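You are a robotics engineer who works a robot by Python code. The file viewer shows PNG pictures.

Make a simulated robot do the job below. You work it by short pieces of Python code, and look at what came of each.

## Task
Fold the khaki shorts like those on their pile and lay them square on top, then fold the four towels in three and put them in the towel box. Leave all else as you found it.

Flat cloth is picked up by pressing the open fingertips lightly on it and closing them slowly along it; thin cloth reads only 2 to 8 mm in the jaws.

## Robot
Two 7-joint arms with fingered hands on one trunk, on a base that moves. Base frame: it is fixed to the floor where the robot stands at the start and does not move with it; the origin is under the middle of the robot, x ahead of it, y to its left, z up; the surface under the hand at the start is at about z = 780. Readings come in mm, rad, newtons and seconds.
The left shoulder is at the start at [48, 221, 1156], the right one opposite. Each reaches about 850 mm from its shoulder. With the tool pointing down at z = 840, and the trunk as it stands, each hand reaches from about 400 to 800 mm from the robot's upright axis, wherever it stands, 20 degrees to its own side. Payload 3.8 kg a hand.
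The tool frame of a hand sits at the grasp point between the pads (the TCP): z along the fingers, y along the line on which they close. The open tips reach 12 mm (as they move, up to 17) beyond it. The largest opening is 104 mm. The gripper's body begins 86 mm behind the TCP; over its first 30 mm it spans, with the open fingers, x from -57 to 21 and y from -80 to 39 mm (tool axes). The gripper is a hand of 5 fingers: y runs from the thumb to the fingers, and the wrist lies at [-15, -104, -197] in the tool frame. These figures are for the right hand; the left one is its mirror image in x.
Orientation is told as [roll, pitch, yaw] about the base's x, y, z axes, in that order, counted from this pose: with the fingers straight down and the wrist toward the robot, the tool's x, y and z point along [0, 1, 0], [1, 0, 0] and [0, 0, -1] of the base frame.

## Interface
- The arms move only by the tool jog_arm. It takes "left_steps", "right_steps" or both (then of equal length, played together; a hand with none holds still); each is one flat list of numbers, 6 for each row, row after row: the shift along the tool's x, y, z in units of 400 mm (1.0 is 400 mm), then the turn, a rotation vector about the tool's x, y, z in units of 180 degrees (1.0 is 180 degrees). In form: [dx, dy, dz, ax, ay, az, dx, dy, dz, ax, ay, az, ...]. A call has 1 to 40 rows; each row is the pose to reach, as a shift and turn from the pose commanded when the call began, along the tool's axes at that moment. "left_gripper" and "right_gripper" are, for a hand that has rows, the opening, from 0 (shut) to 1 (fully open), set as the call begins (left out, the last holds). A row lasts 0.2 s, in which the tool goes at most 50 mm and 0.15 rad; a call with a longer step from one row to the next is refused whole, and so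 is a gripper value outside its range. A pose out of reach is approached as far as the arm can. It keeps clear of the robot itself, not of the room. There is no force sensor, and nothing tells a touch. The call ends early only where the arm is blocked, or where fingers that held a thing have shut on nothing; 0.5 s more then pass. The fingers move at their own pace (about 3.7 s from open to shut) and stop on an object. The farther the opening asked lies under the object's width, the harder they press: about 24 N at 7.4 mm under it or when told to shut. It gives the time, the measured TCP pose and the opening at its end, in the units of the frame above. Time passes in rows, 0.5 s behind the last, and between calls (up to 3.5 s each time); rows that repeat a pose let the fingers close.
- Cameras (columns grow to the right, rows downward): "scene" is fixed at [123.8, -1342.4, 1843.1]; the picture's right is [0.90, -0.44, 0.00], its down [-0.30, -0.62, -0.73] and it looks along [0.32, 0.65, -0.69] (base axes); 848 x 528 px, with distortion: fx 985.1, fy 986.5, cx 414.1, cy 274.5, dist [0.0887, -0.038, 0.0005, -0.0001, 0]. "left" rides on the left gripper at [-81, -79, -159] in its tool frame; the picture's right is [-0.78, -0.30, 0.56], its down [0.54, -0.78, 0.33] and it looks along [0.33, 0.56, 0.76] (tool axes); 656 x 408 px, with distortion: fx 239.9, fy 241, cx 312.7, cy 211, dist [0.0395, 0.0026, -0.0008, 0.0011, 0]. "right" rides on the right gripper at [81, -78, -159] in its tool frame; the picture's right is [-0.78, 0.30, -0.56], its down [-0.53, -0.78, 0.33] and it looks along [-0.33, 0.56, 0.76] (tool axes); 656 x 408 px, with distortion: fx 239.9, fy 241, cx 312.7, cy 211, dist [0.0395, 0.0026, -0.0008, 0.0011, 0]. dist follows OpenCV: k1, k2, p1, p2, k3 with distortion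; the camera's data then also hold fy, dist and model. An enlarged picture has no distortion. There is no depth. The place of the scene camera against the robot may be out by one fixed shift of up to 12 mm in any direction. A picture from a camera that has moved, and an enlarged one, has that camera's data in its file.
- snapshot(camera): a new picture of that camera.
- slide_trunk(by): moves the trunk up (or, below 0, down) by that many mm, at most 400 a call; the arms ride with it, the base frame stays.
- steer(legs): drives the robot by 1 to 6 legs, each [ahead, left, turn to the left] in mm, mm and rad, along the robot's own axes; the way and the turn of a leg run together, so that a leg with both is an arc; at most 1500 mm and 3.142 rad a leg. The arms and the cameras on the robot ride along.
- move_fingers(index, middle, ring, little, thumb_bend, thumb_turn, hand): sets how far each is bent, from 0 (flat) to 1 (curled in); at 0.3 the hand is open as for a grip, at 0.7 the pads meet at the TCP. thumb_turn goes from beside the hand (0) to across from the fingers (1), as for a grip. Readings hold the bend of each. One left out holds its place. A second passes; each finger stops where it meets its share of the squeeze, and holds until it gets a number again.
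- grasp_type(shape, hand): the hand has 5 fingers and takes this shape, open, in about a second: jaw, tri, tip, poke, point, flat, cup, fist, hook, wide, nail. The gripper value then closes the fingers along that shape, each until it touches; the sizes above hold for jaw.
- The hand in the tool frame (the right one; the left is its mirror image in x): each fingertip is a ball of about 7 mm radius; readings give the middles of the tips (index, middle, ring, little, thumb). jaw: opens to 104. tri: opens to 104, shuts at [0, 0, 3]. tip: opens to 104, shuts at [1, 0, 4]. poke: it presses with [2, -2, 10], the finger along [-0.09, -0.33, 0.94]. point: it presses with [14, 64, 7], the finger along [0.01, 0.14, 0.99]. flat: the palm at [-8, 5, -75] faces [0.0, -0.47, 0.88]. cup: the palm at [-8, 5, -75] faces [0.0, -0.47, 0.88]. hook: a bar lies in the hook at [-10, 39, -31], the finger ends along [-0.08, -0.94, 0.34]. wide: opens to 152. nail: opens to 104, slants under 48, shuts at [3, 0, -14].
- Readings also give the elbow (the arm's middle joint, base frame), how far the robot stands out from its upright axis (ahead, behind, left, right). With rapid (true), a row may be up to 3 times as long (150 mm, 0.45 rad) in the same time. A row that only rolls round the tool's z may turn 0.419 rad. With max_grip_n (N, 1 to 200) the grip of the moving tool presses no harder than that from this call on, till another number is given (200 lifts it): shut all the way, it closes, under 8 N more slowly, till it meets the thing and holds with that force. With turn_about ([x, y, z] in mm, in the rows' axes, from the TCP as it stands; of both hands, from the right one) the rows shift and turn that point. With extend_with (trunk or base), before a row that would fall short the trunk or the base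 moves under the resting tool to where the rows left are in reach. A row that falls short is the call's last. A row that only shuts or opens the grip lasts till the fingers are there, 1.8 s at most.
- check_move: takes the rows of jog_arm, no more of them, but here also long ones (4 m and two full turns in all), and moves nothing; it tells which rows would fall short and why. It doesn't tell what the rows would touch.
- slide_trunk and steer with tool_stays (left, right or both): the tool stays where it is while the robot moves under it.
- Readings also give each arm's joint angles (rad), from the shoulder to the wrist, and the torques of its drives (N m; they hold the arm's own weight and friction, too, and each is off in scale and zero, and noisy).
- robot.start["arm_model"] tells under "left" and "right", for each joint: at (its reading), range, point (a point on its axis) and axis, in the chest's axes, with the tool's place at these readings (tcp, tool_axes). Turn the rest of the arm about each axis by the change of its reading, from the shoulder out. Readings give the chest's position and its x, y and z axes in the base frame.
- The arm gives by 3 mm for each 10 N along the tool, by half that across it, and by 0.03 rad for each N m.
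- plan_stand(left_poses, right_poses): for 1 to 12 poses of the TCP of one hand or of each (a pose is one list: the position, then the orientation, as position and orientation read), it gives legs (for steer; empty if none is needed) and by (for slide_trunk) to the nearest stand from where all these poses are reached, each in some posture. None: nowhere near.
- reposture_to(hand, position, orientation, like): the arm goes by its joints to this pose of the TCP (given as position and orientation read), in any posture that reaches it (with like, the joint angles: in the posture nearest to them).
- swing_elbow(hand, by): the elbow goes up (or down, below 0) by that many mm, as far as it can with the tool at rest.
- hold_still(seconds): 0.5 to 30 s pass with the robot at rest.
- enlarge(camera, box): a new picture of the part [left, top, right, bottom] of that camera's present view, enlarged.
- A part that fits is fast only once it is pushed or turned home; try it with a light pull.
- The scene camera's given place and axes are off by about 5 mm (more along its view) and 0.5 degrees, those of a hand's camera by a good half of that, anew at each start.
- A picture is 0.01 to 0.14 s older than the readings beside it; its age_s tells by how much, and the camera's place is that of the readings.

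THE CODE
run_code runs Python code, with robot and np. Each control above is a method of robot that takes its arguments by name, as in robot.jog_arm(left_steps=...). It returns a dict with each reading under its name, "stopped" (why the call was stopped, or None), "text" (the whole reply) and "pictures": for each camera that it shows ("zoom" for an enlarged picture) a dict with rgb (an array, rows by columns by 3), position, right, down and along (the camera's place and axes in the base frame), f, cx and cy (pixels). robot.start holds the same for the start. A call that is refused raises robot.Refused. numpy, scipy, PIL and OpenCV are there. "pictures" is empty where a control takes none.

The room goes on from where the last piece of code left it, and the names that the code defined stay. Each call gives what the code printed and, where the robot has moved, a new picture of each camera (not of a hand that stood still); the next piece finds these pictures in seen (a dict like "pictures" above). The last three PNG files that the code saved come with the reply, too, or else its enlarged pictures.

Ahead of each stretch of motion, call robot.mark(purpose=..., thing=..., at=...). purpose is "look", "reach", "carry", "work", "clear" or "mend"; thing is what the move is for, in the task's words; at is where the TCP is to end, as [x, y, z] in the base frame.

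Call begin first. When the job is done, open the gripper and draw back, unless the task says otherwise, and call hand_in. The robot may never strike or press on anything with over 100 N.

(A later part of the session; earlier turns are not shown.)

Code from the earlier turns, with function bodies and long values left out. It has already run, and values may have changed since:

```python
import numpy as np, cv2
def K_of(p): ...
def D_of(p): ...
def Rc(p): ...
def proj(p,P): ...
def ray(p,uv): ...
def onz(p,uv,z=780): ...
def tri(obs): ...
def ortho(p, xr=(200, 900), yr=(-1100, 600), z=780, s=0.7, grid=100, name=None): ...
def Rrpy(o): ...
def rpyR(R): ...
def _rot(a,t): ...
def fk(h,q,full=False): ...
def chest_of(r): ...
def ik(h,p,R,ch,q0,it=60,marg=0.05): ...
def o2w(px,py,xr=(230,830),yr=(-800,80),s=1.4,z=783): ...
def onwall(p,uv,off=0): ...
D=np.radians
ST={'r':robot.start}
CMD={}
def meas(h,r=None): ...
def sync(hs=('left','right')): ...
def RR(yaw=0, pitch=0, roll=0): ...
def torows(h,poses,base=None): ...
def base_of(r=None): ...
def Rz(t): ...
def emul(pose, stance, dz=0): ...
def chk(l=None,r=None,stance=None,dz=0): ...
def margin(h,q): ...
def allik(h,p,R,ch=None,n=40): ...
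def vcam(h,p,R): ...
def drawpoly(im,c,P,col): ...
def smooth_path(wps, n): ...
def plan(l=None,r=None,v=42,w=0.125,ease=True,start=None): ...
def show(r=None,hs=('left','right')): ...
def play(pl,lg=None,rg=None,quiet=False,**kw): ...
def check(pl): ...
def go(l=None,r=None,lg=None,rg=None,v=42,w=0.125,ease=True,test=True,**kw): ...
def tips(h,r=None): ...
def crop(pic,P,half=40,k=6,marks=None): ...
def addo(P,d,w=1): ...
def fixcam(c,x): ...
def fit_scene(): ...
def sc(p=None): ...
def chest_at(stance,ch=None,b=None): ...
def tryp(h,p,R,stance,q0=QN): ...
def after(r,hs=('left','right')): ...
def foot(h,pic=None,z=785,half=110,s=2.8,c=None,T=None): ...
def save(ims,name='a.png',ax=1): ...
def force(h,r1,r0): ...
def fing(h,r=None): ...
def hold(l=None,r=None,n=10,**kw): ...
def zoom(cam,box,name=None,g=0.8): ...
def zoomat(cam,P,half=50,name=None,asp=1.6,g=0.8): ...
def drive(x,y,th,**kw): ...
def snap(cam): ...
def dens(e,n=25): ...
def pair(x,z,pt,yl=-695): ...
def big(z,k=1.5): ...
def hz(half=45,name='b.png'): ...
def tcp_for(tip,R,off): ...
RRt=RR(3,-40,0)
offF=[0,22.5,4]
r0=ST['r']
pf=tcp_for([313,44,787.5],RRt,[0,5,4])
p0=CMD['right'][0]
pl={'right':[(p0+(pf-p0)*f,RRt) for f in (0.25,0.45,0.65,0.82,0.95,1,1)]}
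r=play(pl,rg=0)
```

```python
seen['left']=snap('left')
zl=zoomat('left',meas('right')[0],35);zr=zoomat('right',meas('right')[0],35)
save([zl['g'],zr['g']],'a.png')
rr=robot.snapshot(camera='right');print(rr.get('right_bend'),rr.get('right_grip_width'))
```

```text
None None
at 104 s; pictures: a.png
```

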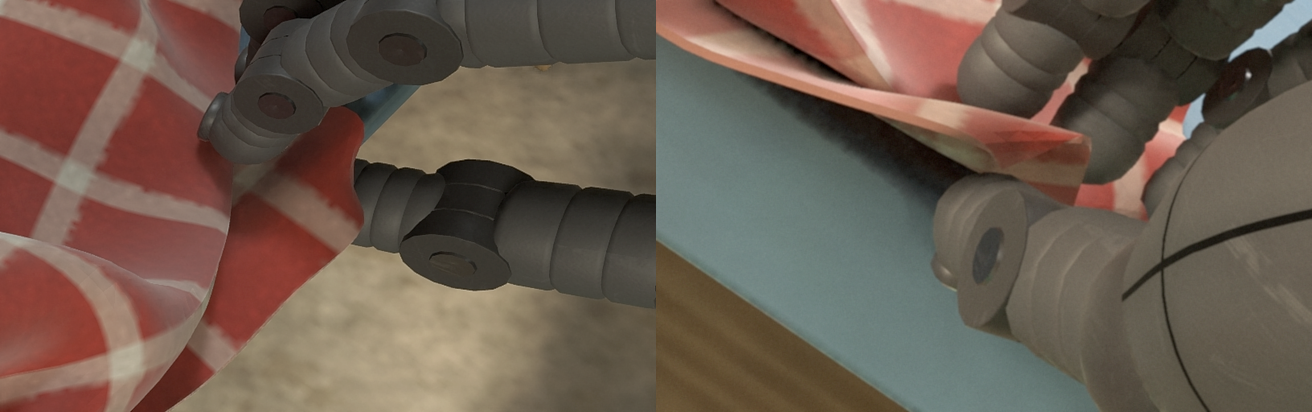

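```python
r=hold(r=(CMD['right'][0]+[0,2,2],RRt),n=3,rg=0);fing('right')
seen['left']=snap('left');seen['right']=snap('right')
save([zoomat('left',meas('right')[0],35)['g'],zoomat('right',meas('right')[0],35)['g']],'a.png')
```

```text
right [306.3  45.2 789.6] [  0.1 -39.9   3.2] err [-0.3 -0.5  0.2] w 10.9 q [ 0.62  0.27 -1.36  1.71 -0.8  -1.36  1.53] elb [  36. -303.  902.]
t 105.2 base [-175.4, -47.5, 0.081] chest [-169.0, -49.1, 1159.2] stopped None
  right w 10.9 bend [0.61, 0.61, 0.64, 0.63, 0.71, 1.0] tips [[6, 19, 4], [-10, 19, 4], [-27, 16, 0], [-42, 19, -12], [0, 0, 2]]
at 105 s; pictures: scene, a.png
```

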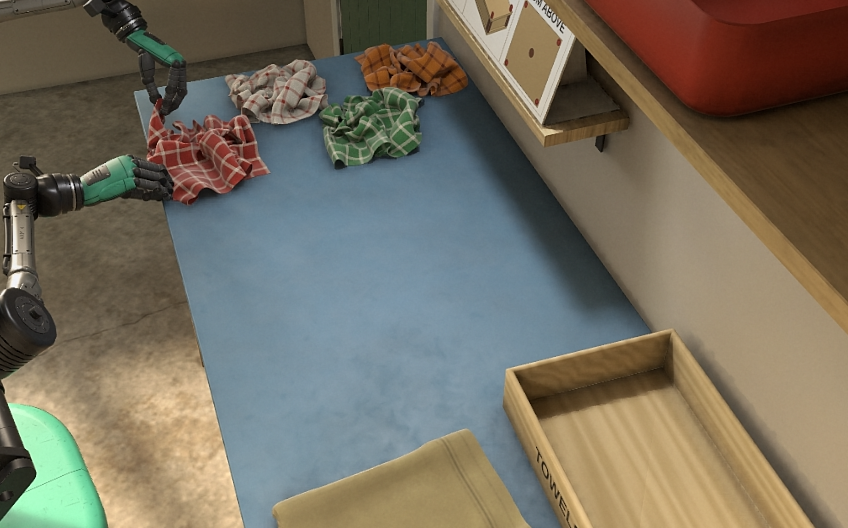

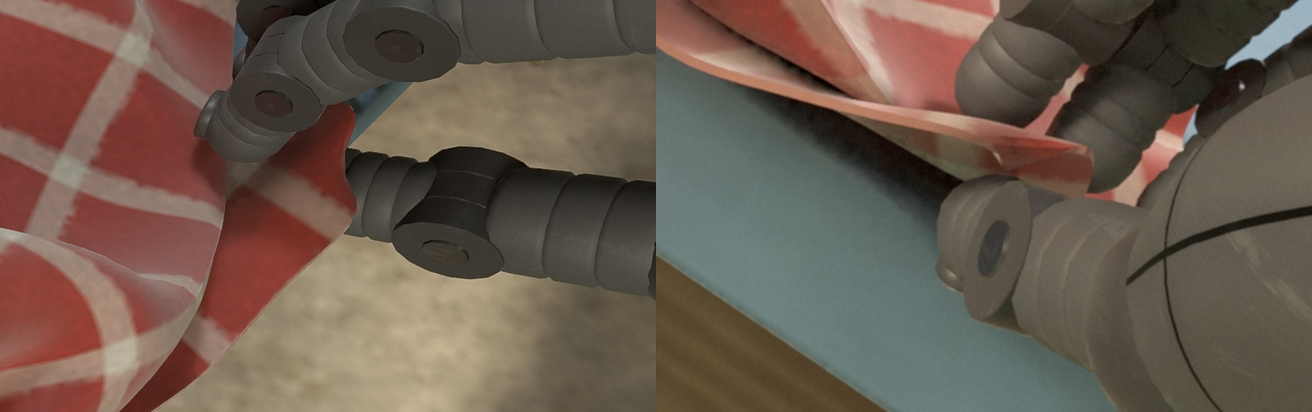

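```python
r=robot.hold_still(seconds=1.0);ST['r']=r;fing('right');print(r['clock'])
seen['left']=snap('left');seen['right']=snap('right')
save([zoomat('left',meas('right')[0],35)['g'],zoomat('right',meas('right')[0],35)['g']],'a.png')
```

```text
right w 10.5 bend [0.61, 0.61, 0.64, 0.63, 0.71, 1.0] tips [[6, 19, 4], [-10, 19, 4], [-27, 16, 0], [-43, 18, -12], [0, 0, 2]]
106.2
at 106 s; pictures: scene, a.png
```

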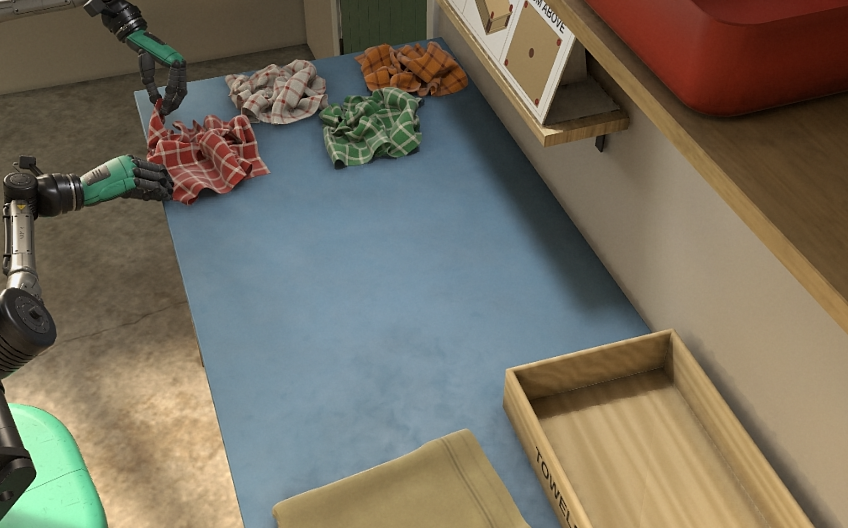

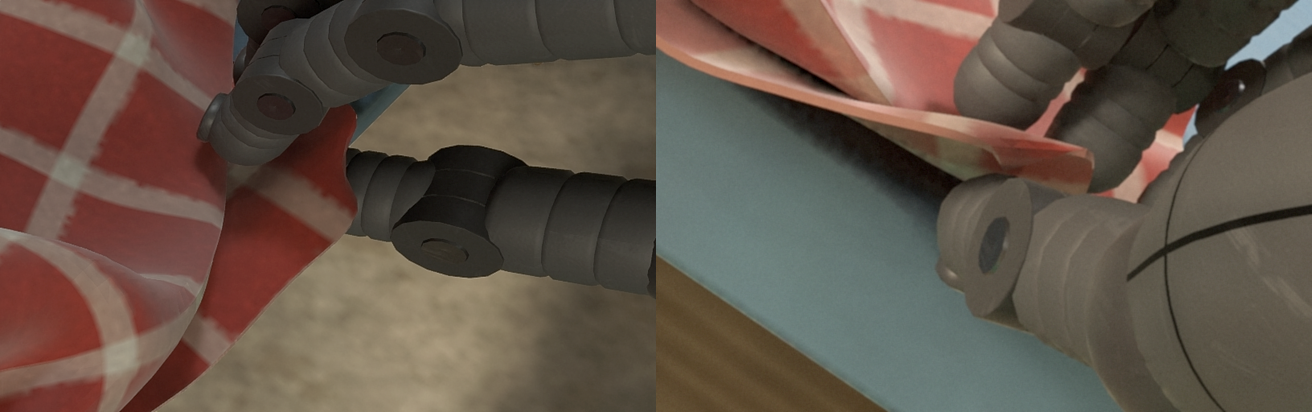

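```python
r=robot.move_fingers(index=0.74,middle=0.74,ring=0.72,little=0.72,hand='right');ST['r']=r;fing('right');print(r['clock'],r['stopped'])
seen['left']=snap('left');seen['right']=snap('right')
save([zoomat('left',meas('right')[0],35)['g'],zoomat('right',meas('right')[0],35)['g']],'a.png')
```

```text
right w 0.0 bend [0.7, 0.71, 0.72, 0.72, 0.7, 1.0] tips [[6, 8, 3], [-10, 5, 1], [-27, 3, -3], [-41, 6, -15], [0, -5, 3]]
107.3 None
at 107 s; pictures: scene, right, a.png
```

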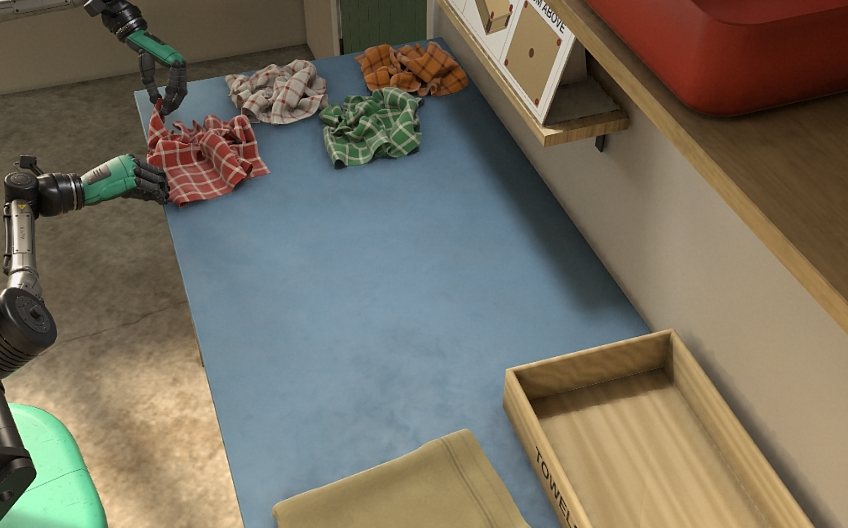

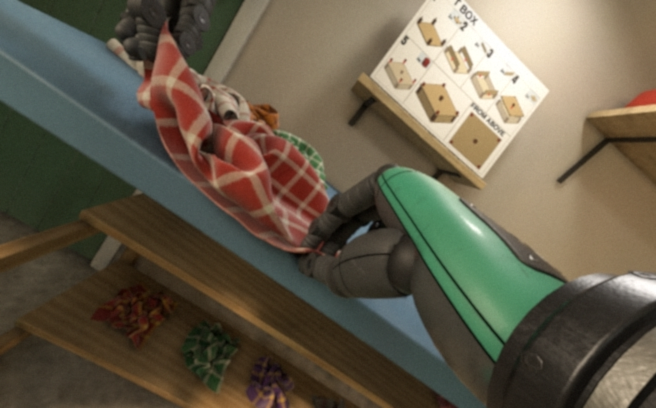

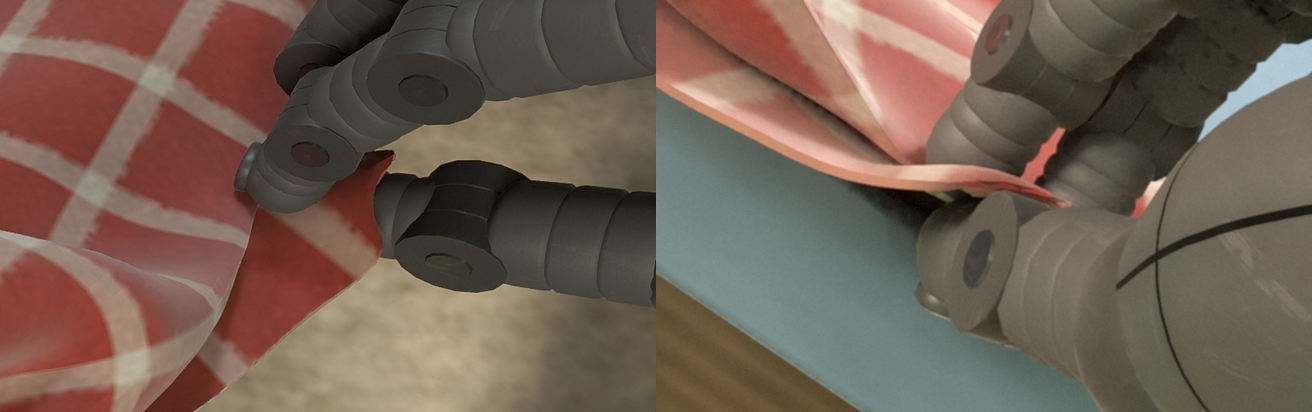

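```python
robot.mark(purpose='work',thing='red towel, lift and spread',at=[330,-110,1240])
r=go(l=[([355,215,900],RR(-25,-12,-26)),([335,165,1050],RR(-12,-28,-22)),([335,110,1230],RR(-4,-40,-18))],
     r=[([305,20,870],RR(6,-38,8)),([325,-45,1045],RR(10,-34,16)),([335,-110,1230],RR(8,-40,18))],v=34)
```

```text
left [ 334.9  110.1 1230.1] [-18.2 -39.7  -3.9] err [-0.1  0.1  0.1] w 0.0 q [ 1.19  0.88 -0.48  2.23  0.86 -1.2   0.87] elb [  16.  406. 1082.]
right [ 336.4 -111.1 1230.2] [ 18.2 -40.    8.5] err [ 1.4 -1.1  0.2] w 0.0 q [ 1.26  0.87 -0.55  2.31  0.74 -1.32  1.03] elb [  99. -462. 1092.]
t 111.4 base [-175.4, -47.5, 0.081] chest [-168.7, -49.0, 1159.8] stopped None
at 111 s; pictures: scene, right, left
```

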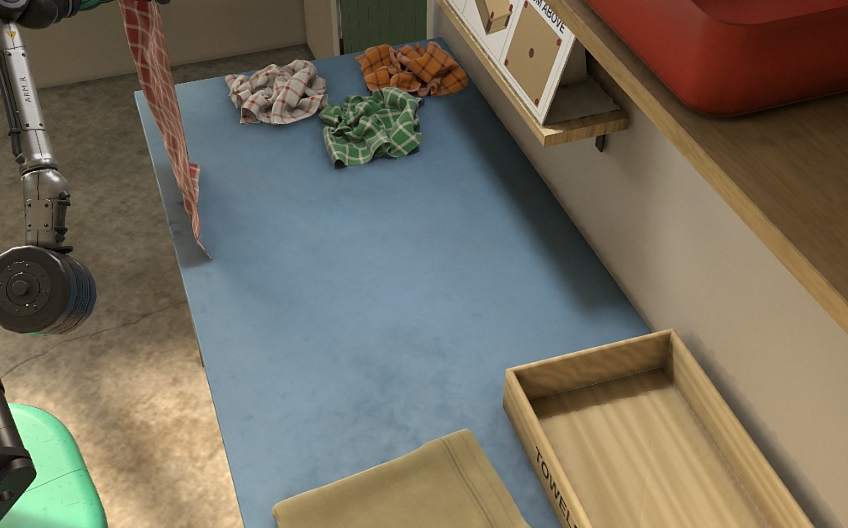

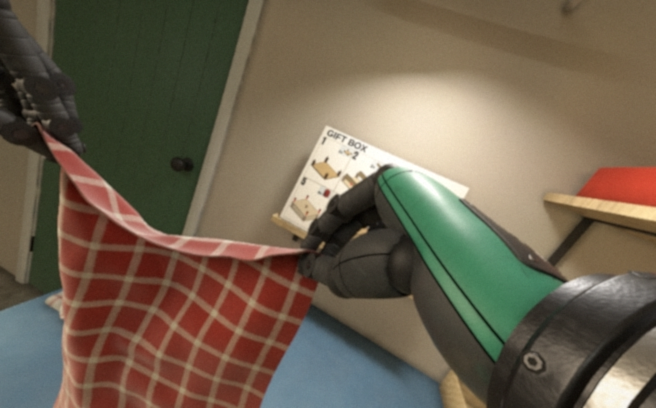

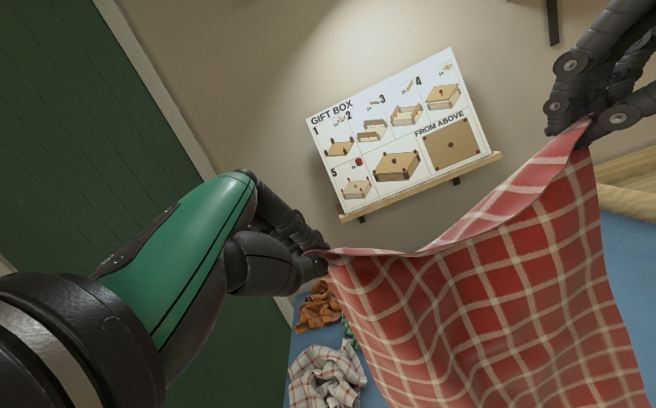

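```python
TH=D(-6.8);TO=np.array([277.,-280.,0]);TQ=Rz(TH)
def T(u,v,z): return TO+TQ@np.array([u,v,0.])+[0,0,z]
def Ti(P): return (np.atleast_2d(P)-TO)@TQ
def TR(yaw=0,pitch=0,roll=0): return RR(yaw-6.8,pitch,roll)
def Bd(x,y,z): b=base_of();return np.array([b[0],b[1],0])+Rz(b[2])@np.array([x,y,z])
def BR(yaw=0,pitch=0,roll=0): return RR(yaw+np.degrees(base_of()[2]),pitch,roll)
def tp(u,z,half,pitch=0,yaw=0,roll=0,v=0):
    return (T(u,v+half,z),TR(-yaw,pitch,-roll)),(T(u,v-half,z),TR(yaw,pitch,roll))
def bp(x,z,half,pitch=0,yaw=0,roll=0,y=0):
    return (Bd(x,y+half,z),BR(-yaw,pitch,-roll)),(Bd(x,y-half,z),BR(yaw,pitch,roll))
def go2(wp,**kw): return go(l=[w[0] for w in wp],r=[w[1] for w in wp],**kw)
def leg(b,goal):
    d=Rz(-b[2])[:2,:2]@(np.array(goal[:2])-b[:2]);dt=goal[2]-b[2]
    if abs(dt)>1e-6:
        M=np.array([[np.sin(dt),-(1-np.cos(dt))],[1-np.cos(dt),np.sin(dt)]])/dt; d=np.linalg.solve(M,d)
    return [float(d[0]),float(d[1]),float(dt)]
def drives(goals,**kw):
    b=base_of();legs=[];c=b
    for g in goals: legs.append(leg(c,g));c=np.array(g,float)
    r=robot.steer(legs=legs,**kw); ST['r']=r; b2=base_of(); Q=Rz(b2[2]-b[2]); stay=kw.get('tool_stays')
    for h in CMD:
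        if stay in (h,'both'): sync([h])
        else: CMD[h]=(Q@(CMD[h][0]-[b[0],b[1],0])+[b2[0],b2[1],0],Q@CMD[h][1])
    print('asked',np.round(goals[-1],3),'got',r['robot x, y, heading'],r['stopped'],'t',r['clock']); return r
def stand(u,v,dth=0): P=T(u,v,0);return (P[0],P[1],TH+D(dth))
def tortho(p,ur=(-80,520),vr=(-260,260),z=782,s=1.6,grid=50,name=None):
    q=dict(p);q['position']=Ti(p['position'])[0]
    for k in ('right','down','along'): q[k]=np.array(p[k])@TQ
    return ortho(q,ur,vr,z,s,grid,name)
robot.mark(purpose='work',thing='red towel, lay flat',at=T(280,0,930).round().tolist())
r=go2([bp(470,1200,120,-25,10,18),bp(450,1120,121,-8,12,18)],v=28)
r=drives([stand(-510,0),stand(-370,0)]);show()
```

```text
left [ 262.9  108.5 1120.1] [-18.   -8.   -7.5] err [-0.4 -1.   0.1] w 0.0 q [ 1.18  0.94 -0.52  2.25  1.25 -1.51  0.91] elb [   3.  416. 1083.]
right [ 284.4 -132.6 1119.3] [18.1 -8.1 17. ] err [ 1.5 -0.9 -0.7] w 0.0 q [ 1.17  0.95 -0.51  2.25  1.25 -1.5   0.91] elb [  78. -480. 1083.]
t 113.5 base [-175.4, -47.5, 0.081] chest [-168.4, -49.0, 1158.5] stopped None
asked [-9.03970e+01 -2.36191e+02 -1.19000e-01] got [-92.4, -239.4, -0.117] None t 116.5
left [ 374.2 -171.1 1119.3] [-18.   -7.9 -19.2] err [ 5.6  0.7 -0.7] w 0.0 q [ 1.18  0.94 -0.52  2.25  1.25 -1.51  0.91] elb [ 179.  183. 1083.]
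right [ 346.3 -412.  1118.4] [18.1 -8.   5.3] err [ 5.9  0.1 -1.6] w 0.0 q [ 1.17  0.95 -0.51  2.25  1.25 -1.5   0.91] elb [  71. -710. 1083.]
t 116.5 base [-92.4, -239.4, -0.117] chest [-80.5, -237.8, 1158.6] stopped None
at 117 s; pictures: scene, right, left
```

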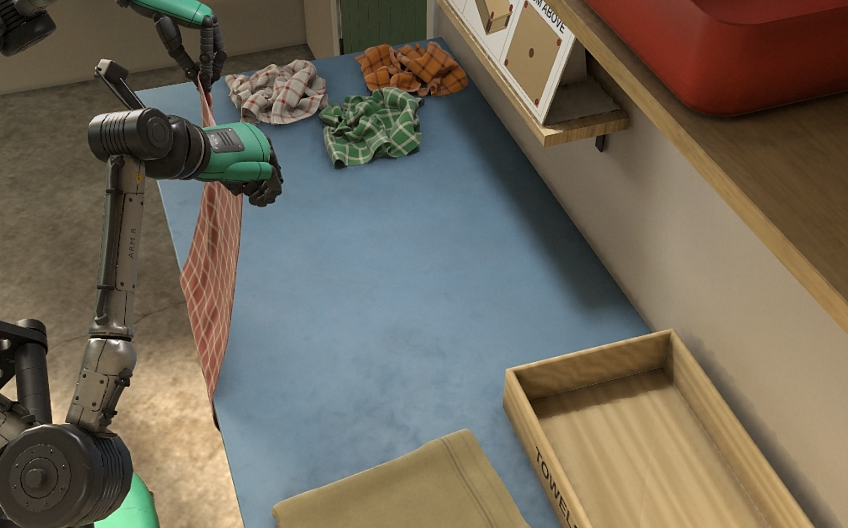

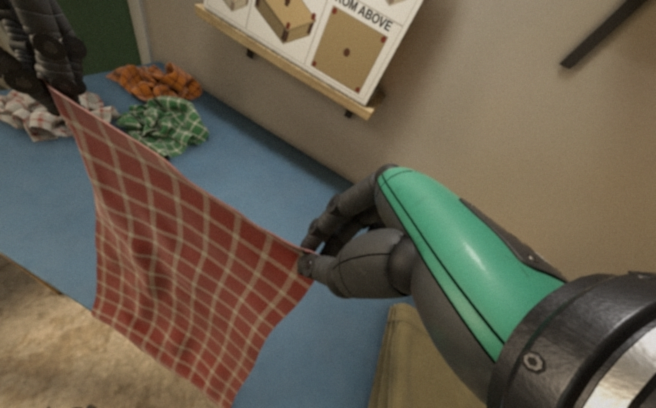

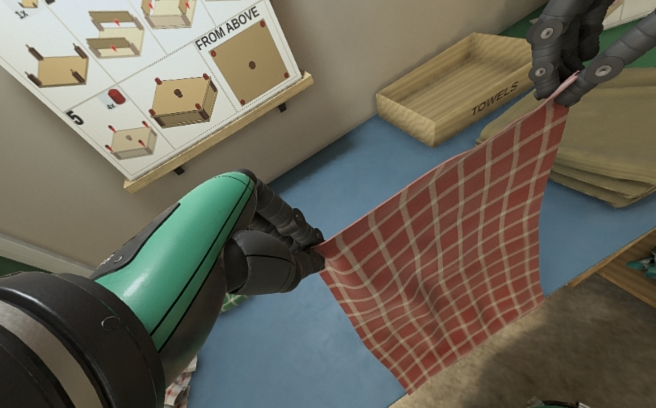

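```python
sync()
za=sc(zoom('scene',[150,230,270,450],'a.png'))
print(Ti(onz(seen['left'],[[408,394],[545,296]],781)).round(), Ti(onz(seen['right'],[[91,310]],781)).round())
print(Ti(meas('left')[0]),Ti(meas('right')[0]))
zb=zoom('left',[310,60,600,408],'b.png')
def onv(p,uv,v):
    d=ray(p,uv)@TQ;o=Ti(p['position'])[0];return o+d*((v-o[1])/d[:,1])[:,None]
print(onv(sc(),[[219,430],[213,400]],-140).round(),Ti(onz(sc(),[[213,400],[181,270]],781)).round())
```

```text
[[  -3.  122.  781.]
 [  -2. -149.  781.]] [[ -7. 117. 781.]]
[[  83.62205524  119.64280955 1119.3       ]] [[  84.44183353 -122.86605207 1118.4       ]]
[[  -3. -140.  707.]
 [  -2. -140.  774.]] [[  -3. -146.  781.]
 [  -1.  135.  781.]]
at 118 s; pictures: a.png, b.png
```

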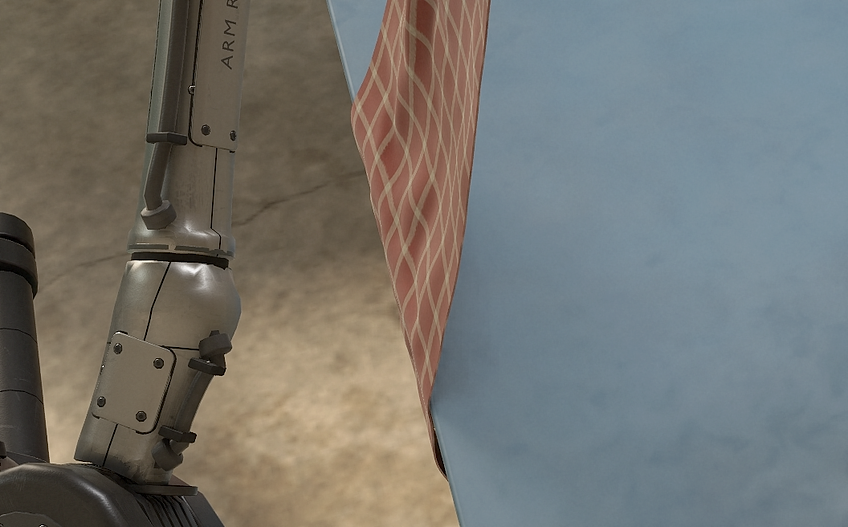

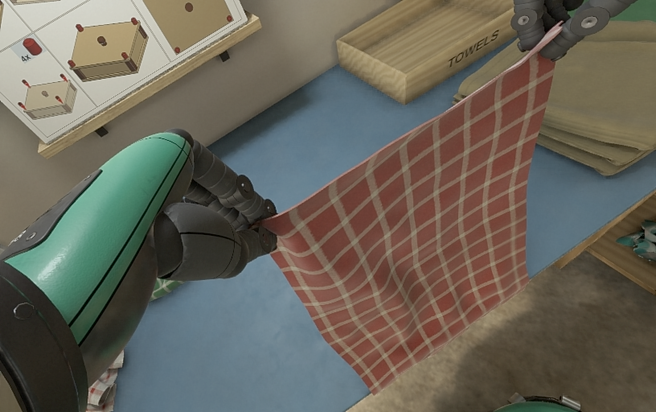

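```python
r=go2([tp(180,1040,121,-5,10,18,-4),tp(275,965,121,0,8,18,-5)],v=22)
za=sc(zoom('scene',[150,230,270,450],'a.png'))
```

```text
left [ 560.5 -197.9  966.2] [-18.   -0.1 -15. ] err [-3.3 -0.5  1.2] w 0.0 q [ 1.18  0.57 -0.78  1.46  0.99 -1.24  0.56] elb [ 229.   88. 1042.]
right [ 532.5 -436.9  965.2] [18.1  0.1  1.3] err [-2.6  0.8  0.2] w 0.0 q [ 1.17  0.58 -0.77  1.45  1.   -1.24  0.55] elb [ 141. -632. 1042.]
t 121.5 base [-92.6, -233.7, -0.12] chest [-83.7, -237.8, 1158.6] stopped None
at 122 s; pictures: scene, right, left, a.png
```

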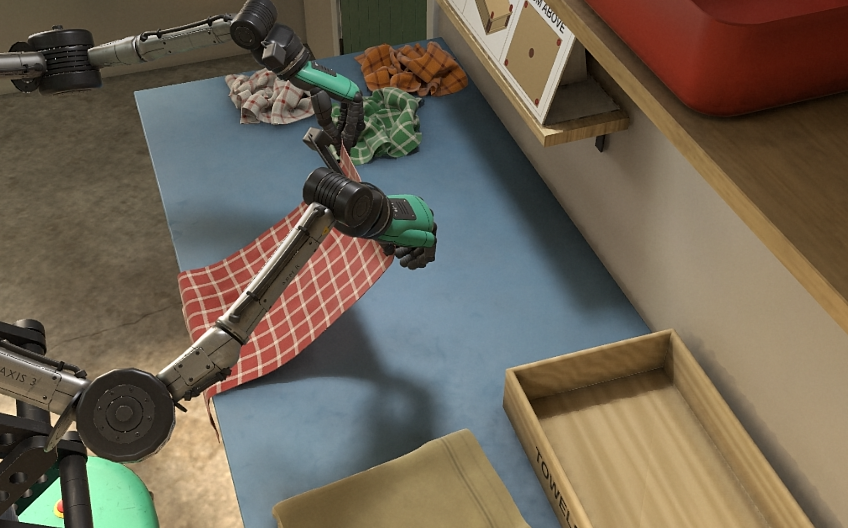

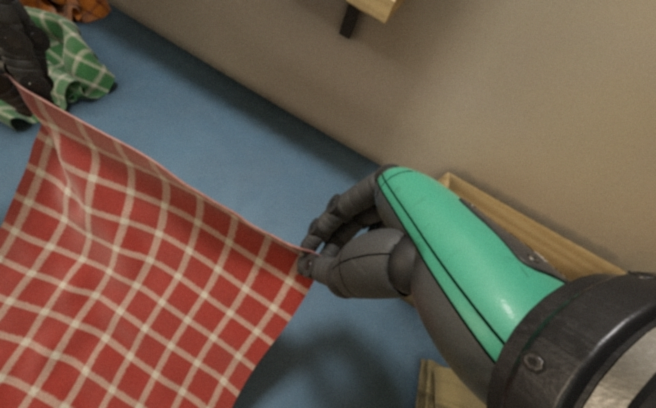

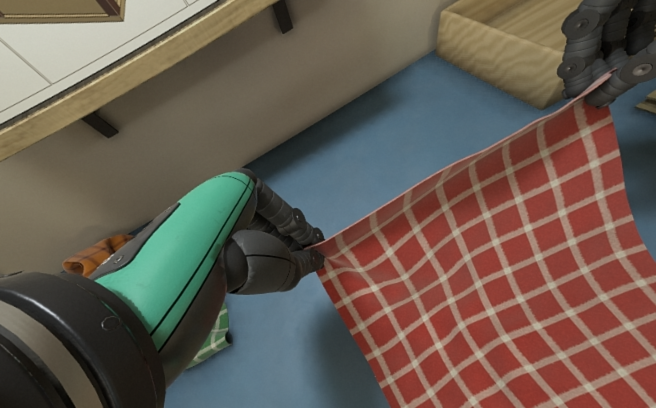

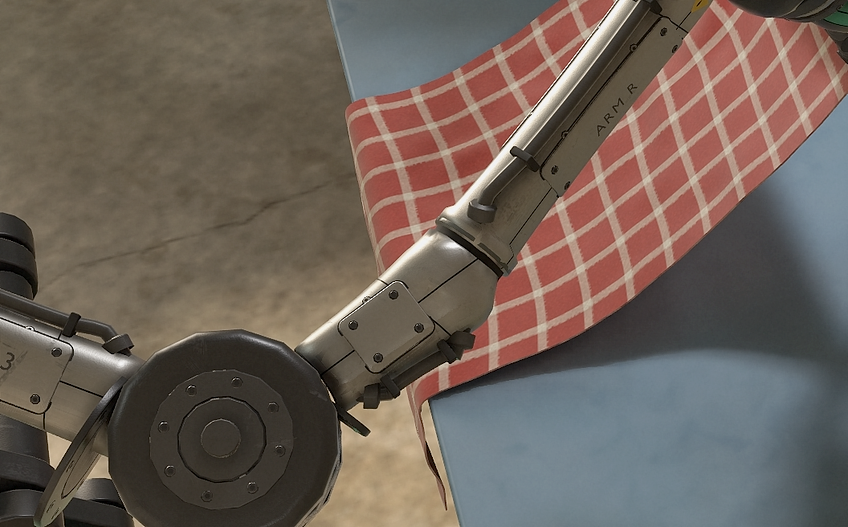

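```python
sync()
print(onv(za,[[446,510],[415,392]],-143).round(),Ti(meas('left')[0]).round(),Ti(meas('right')[0]).round())
r=go2([tp(335,945,121,0,8,18,-5)],v=18)
za=sc(zoom('scene',[150,230,270,450],'a.png'))
```

```text
[[  -7. -143.  682.]
 [  -9. -143.  794.]] [[272. 115. 966.]] [[ 272. -126.  965.]]
left [ 622.6 -205.5  944.3] [-18.1   0.1 -14.8] err [-0.8 -1.  -0.7] w 0.0 q [ 1.28  0.39 -0.8   1.05  1.   -1.14  0.37] elb [ 252.   37. 1058.]
right [ 594.1 -444.4  945.4] [18.  -0.2  1. ] err [-0.6  0.4  0.4] w 0.0 q [ 1.27  0.41 -0.79  1.06  1.   -1.14  0.36] elb [ 176. -589. 1057.]
t 123.7 base [-92.6, -233.7, -0.12] chest [-83.8, -237.8, 1158.6] stopped None
at 124 s; pictures: scene, right, left, a.png
```

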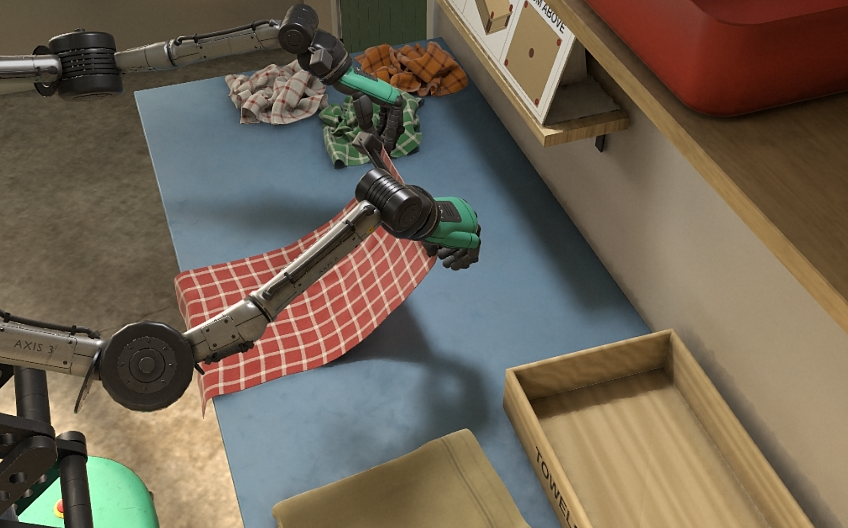

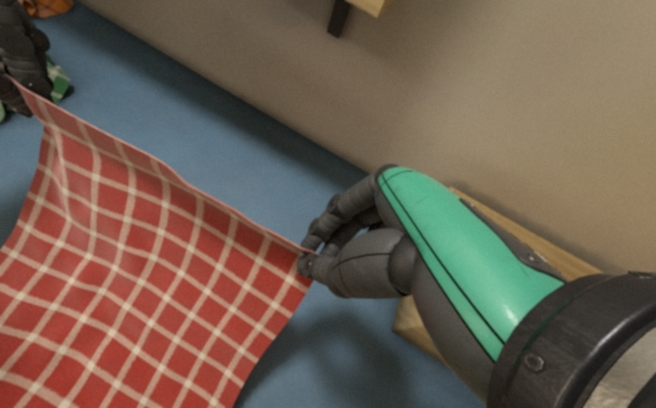

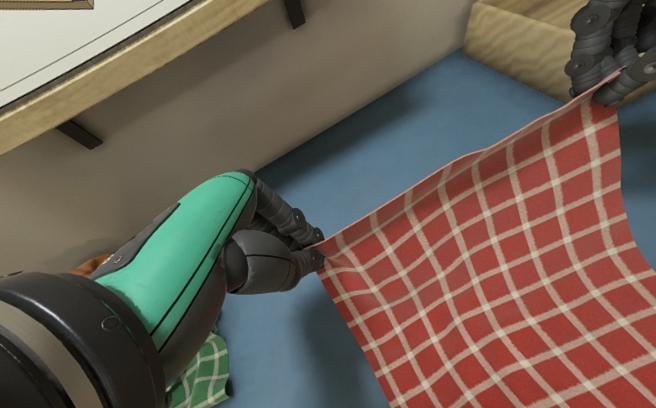

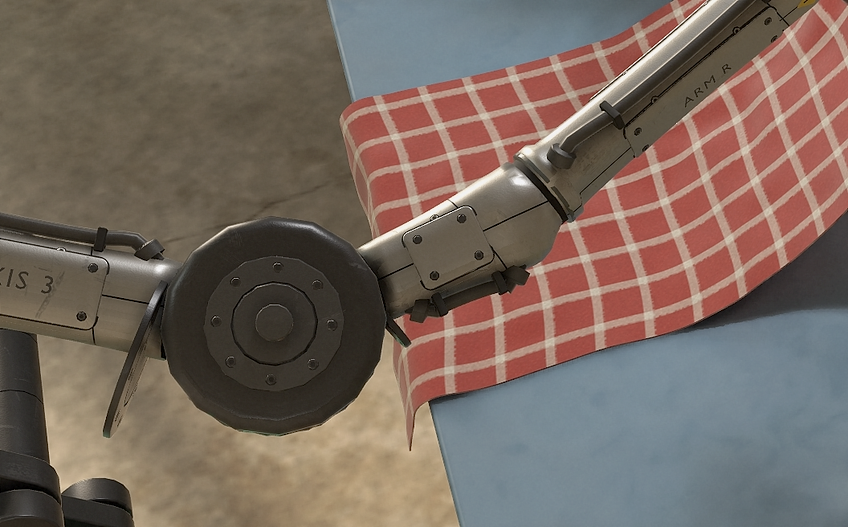

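```python
zb=sc(zoom('scene',[160,140,480,430]))
tortho(zb,ur=(-60,420),vr=(-200,200),s=2.2,name='a.png')
zc=zoom('scene',[200,150,480,410],'b.png')
```

```text
at 125 s; pictures: a.png, b.png
```

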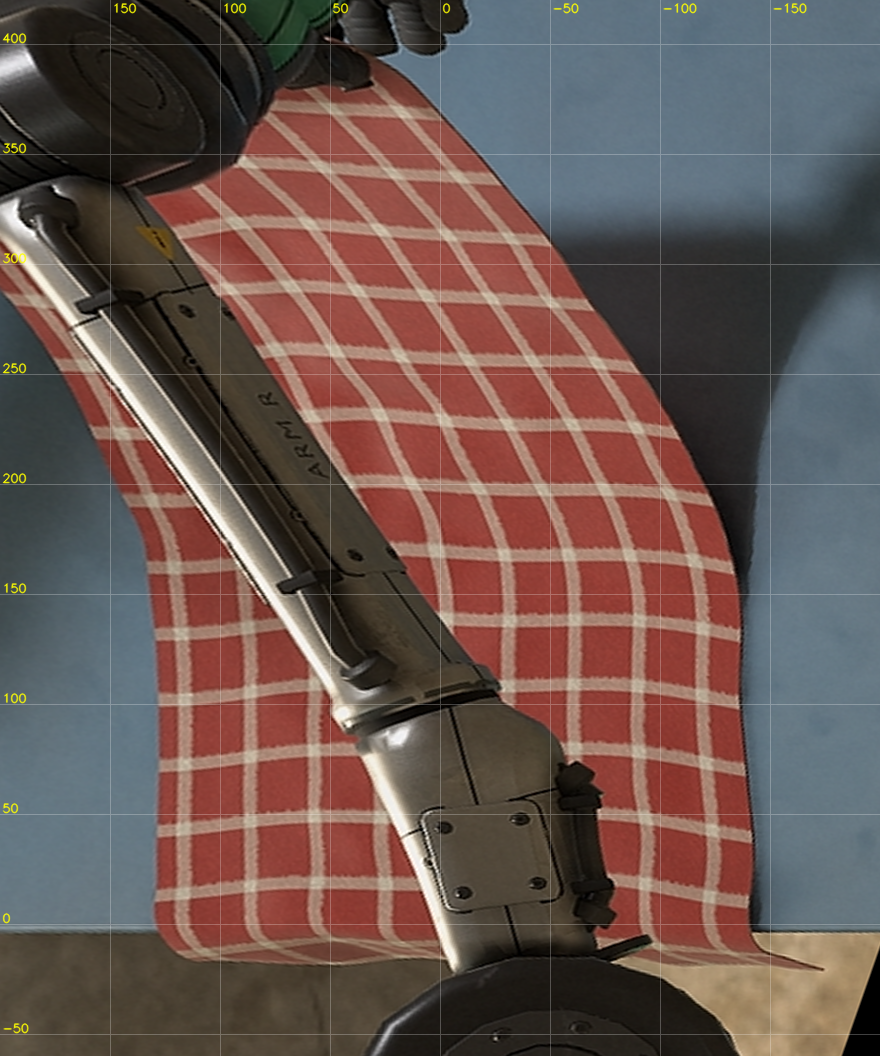

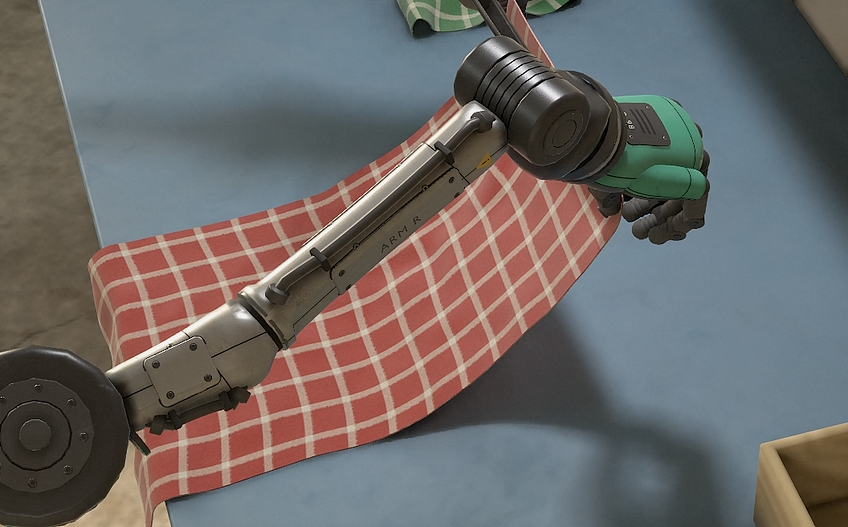

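```python
r=go2([tp(354,948,121,-4,8,18,-5),tp(330,922,121,-6,8,18,-5),tp(292,905,121,-10,8,18,-5)],v=14)
zb=sc(zoom('scene',[160,140,480,430]))
tortho(zb,ur=(-60,420),vr=(-200,200),s=2.2,name='a.png')
```

```text
left [ 581.3 -199.7  905.1] [-17.9 -10.2 -14.7] err [ 0.6 -0.3  0.1] w 0.0 q [ 1.02  0.6  -0.81  1.47  0.86 -0.93  0.55] elb [ 207.   98. 1009.]
right [ 551.4 -439.   905.8] [ 17.7 -10.3   1.1] err [-0.6  0.7  0.8] w 0.0 q [ 1.01  0.62 -0.8   1.48  0.87 -0.93  0.54] elb [ 117. -637. 1009.]
t 126.7 base [-92.6, -233.7, -0.12] chest [-83.7, -237.7, 1158.1] stopped None
at 127 s; pictures: scene, right, left, a.png
```

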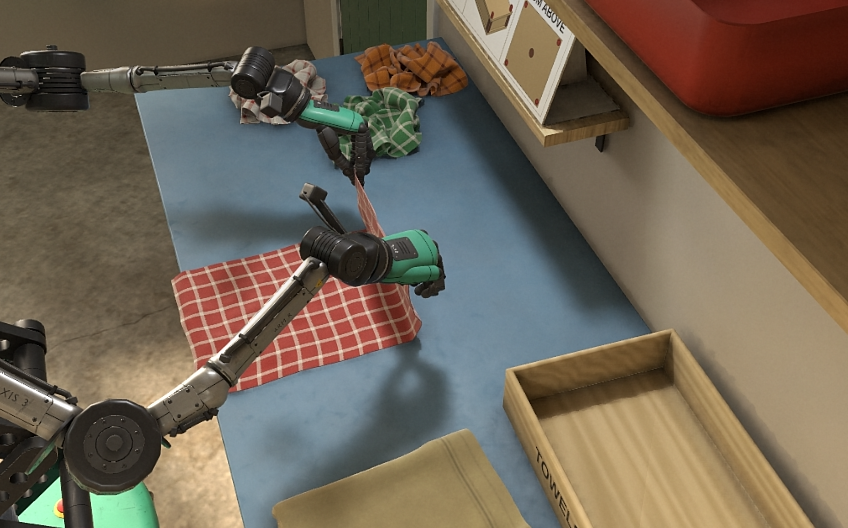

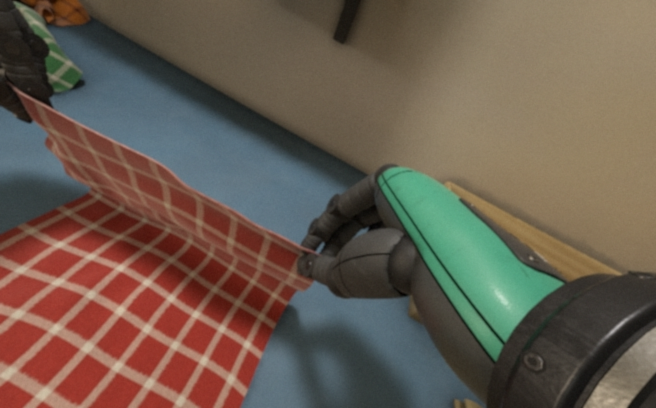

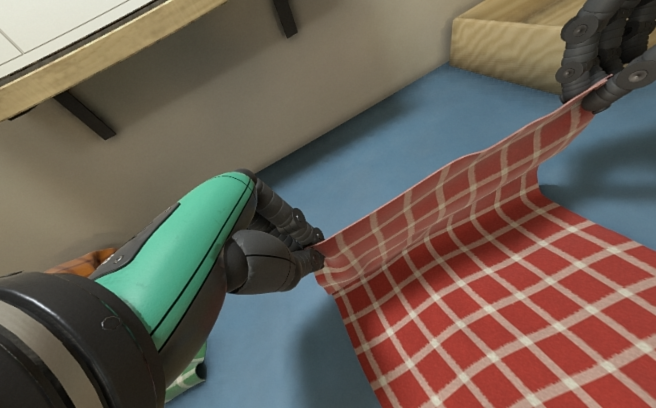

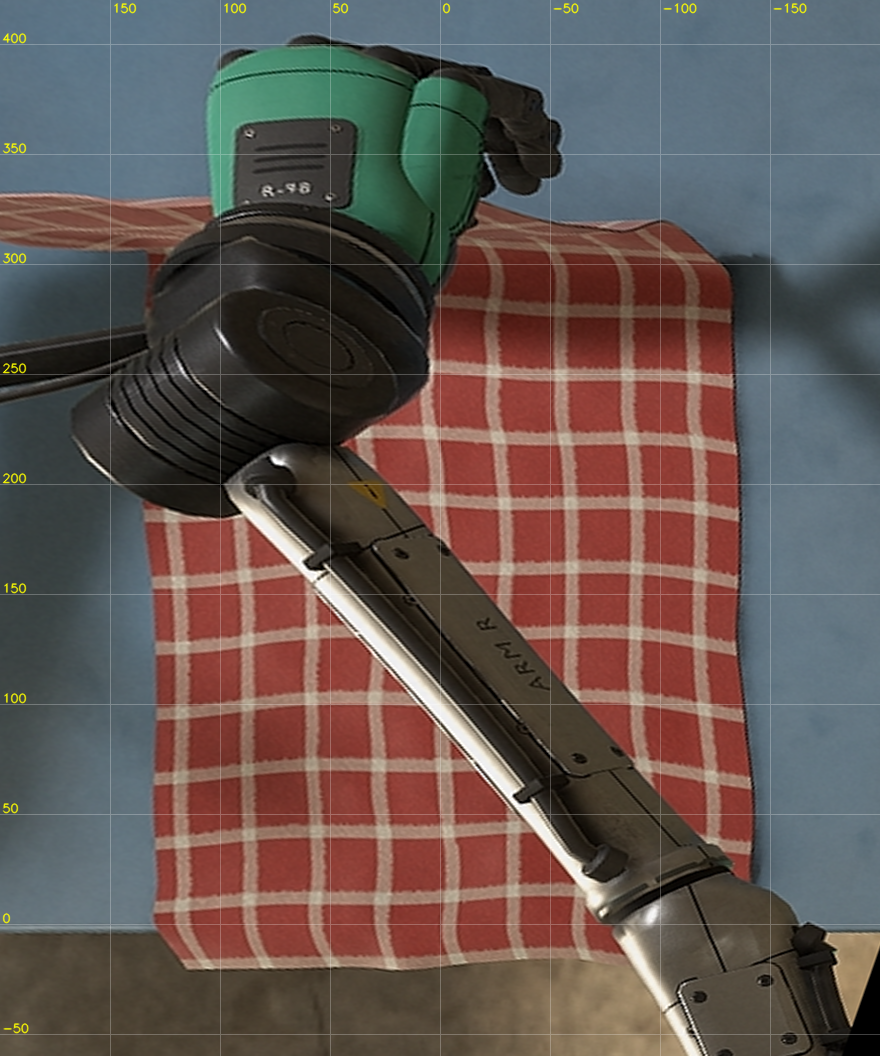

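```python
robot.mark(purpose='work',thing='red towel, first fold',at=T(148,0,800).round().tolist())
r0=ST['r']
r=go2([tp(225,868,121,-22,10,17,-3),tp(172,826,121,-34,14,15,-3),tp(148,802,121,-40,16,14,-3)],v=18)
zb=sc(zoom('scene',[160,140,480,430]))
tortho(zb,ur=(-60,420),vr=(-200,200),s=2.2,name='a.png')
```

```text
left [ 438.5 -180.4  802. ] [-13.7 -40.1 -22.6] err [ 0.6 -0.   0. ] w 0.0 q [ 0.09  0.7  -0.48  1.93 -0.06 -0.19  0.84] elb [ 18. 153. 921.]
right [ 409.2 -421.6  802.7] [ 13.9 -40.3   9.1] err [-0.1 -0.9  0.7] w 0.0 q [ 0.07  0.71 -0.46  1.93 -0.   -0.18  0.79] elb [ -80. -643.  922.]
t 129.5 base [-92.6, -233.7, -0.12] chest [-83.8, -237.8, 1158.1] stopped None
at 130 s; pictures: scene, right, left, a.png
```

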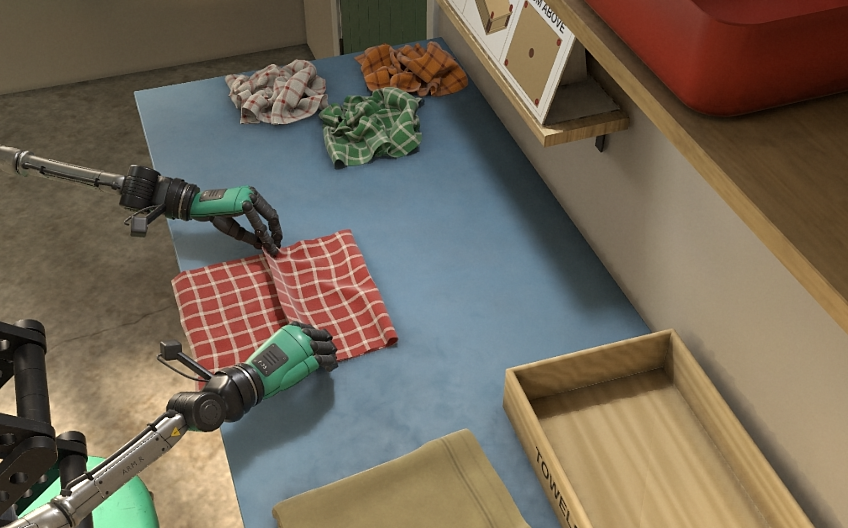

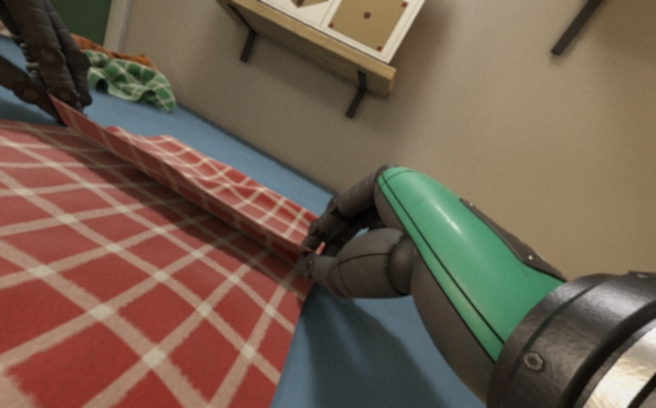

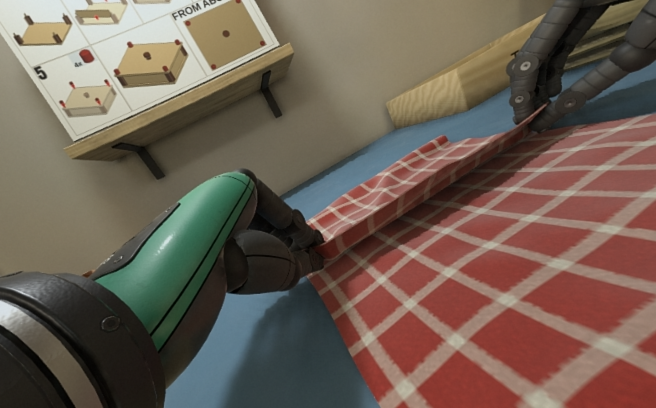

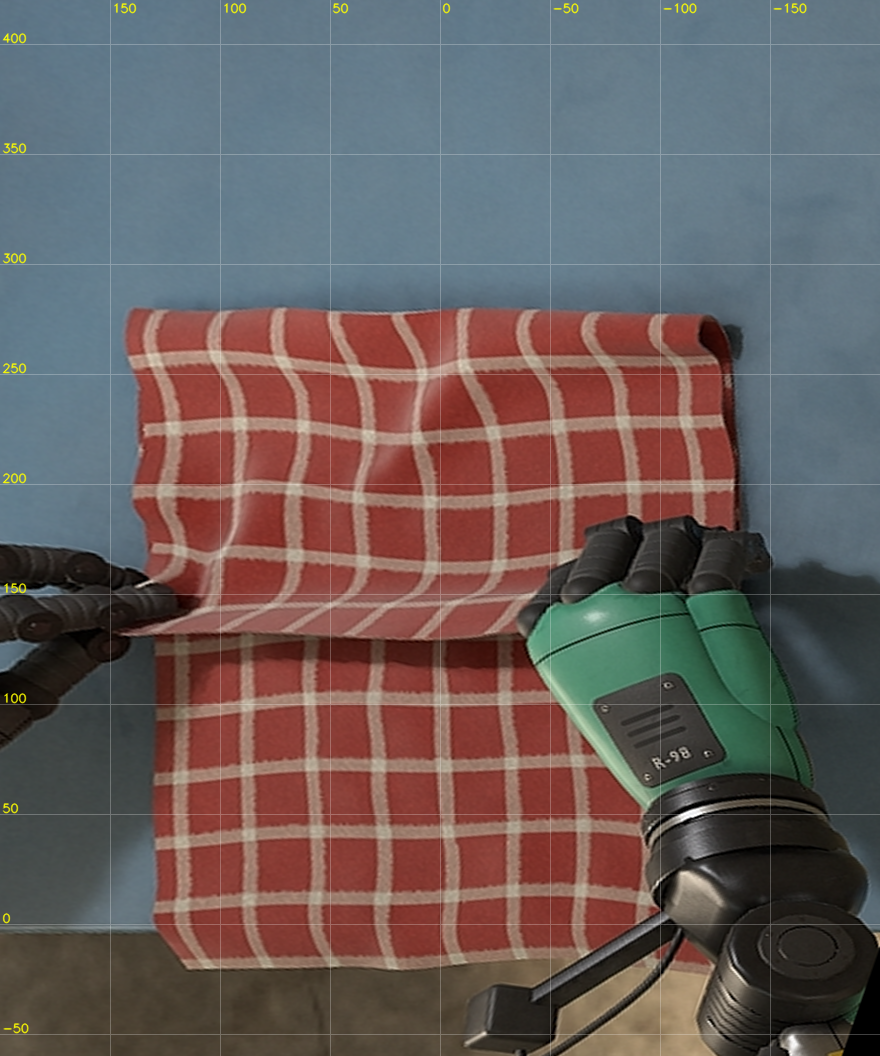

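```python
robot.mark(purpose='clear',thing='red towel, first fold',at=T(90,0,850).round().tolist())
w=tp(147,810,122,-40,16,14,-3)
r=hold(l=w[0],r=w[1],n=3,lg=0.22,rg=0.22,quiet=True)
def thumbpose(u,v,z,R,g=22): return (tcp_for(T(u,v,z),R,[0,-g,3]),R)
def tpair(u,z,vl,vr,pitch,yaw,roll=0,g=22): return thumbpose(u,vl,z,TR(-yaw,pitch,-roll),g),thumbpose(u,vr,z,TR(yaw,pitch,roll),g)
robot.mark(purpose='reach',thing='red towel, near corners',at=T(-5,0,795).round().tolist())
pl=plan(*[[w[i] for w in (tp(112,822,135,-40,18,12,-3),tp(50,850,140,-42,26,8,-3),tpair(-48,790,132,-142,-45,36),tpair(-42,752,130,-140,-45,36))] for i in (0,1)],v=[20,30,30,18])
if check(pl): r=play(pl,lg=0.3,rg=0.3)
```

```text
check: ['every row is in reach']
left [ 261.2 -155.3  770.2] [ -0.1 -45.1 -42.6] err [ 0.7 -0.2  0.5] w 31.6 q [-0.63  0.66 -0.17  2.16 -0.3   0.22  0.61] elb [-138.  167.  964.]
right [ 230.4 -407.7  771.6] [ -0.4 -45.3  29.4] err [-0.  -0.2  1.9] w 30.0 q [-0.65  0.66 -0.14  2.16 -0.31  0.24  0.63] elb [-235. -619.  968.]
t 134.3 base [-92.7, -233.7, -0.12] chest [-85.0, -237.5, 1158.6] stopped None
at 134 s; pictures: scene, right, left
```

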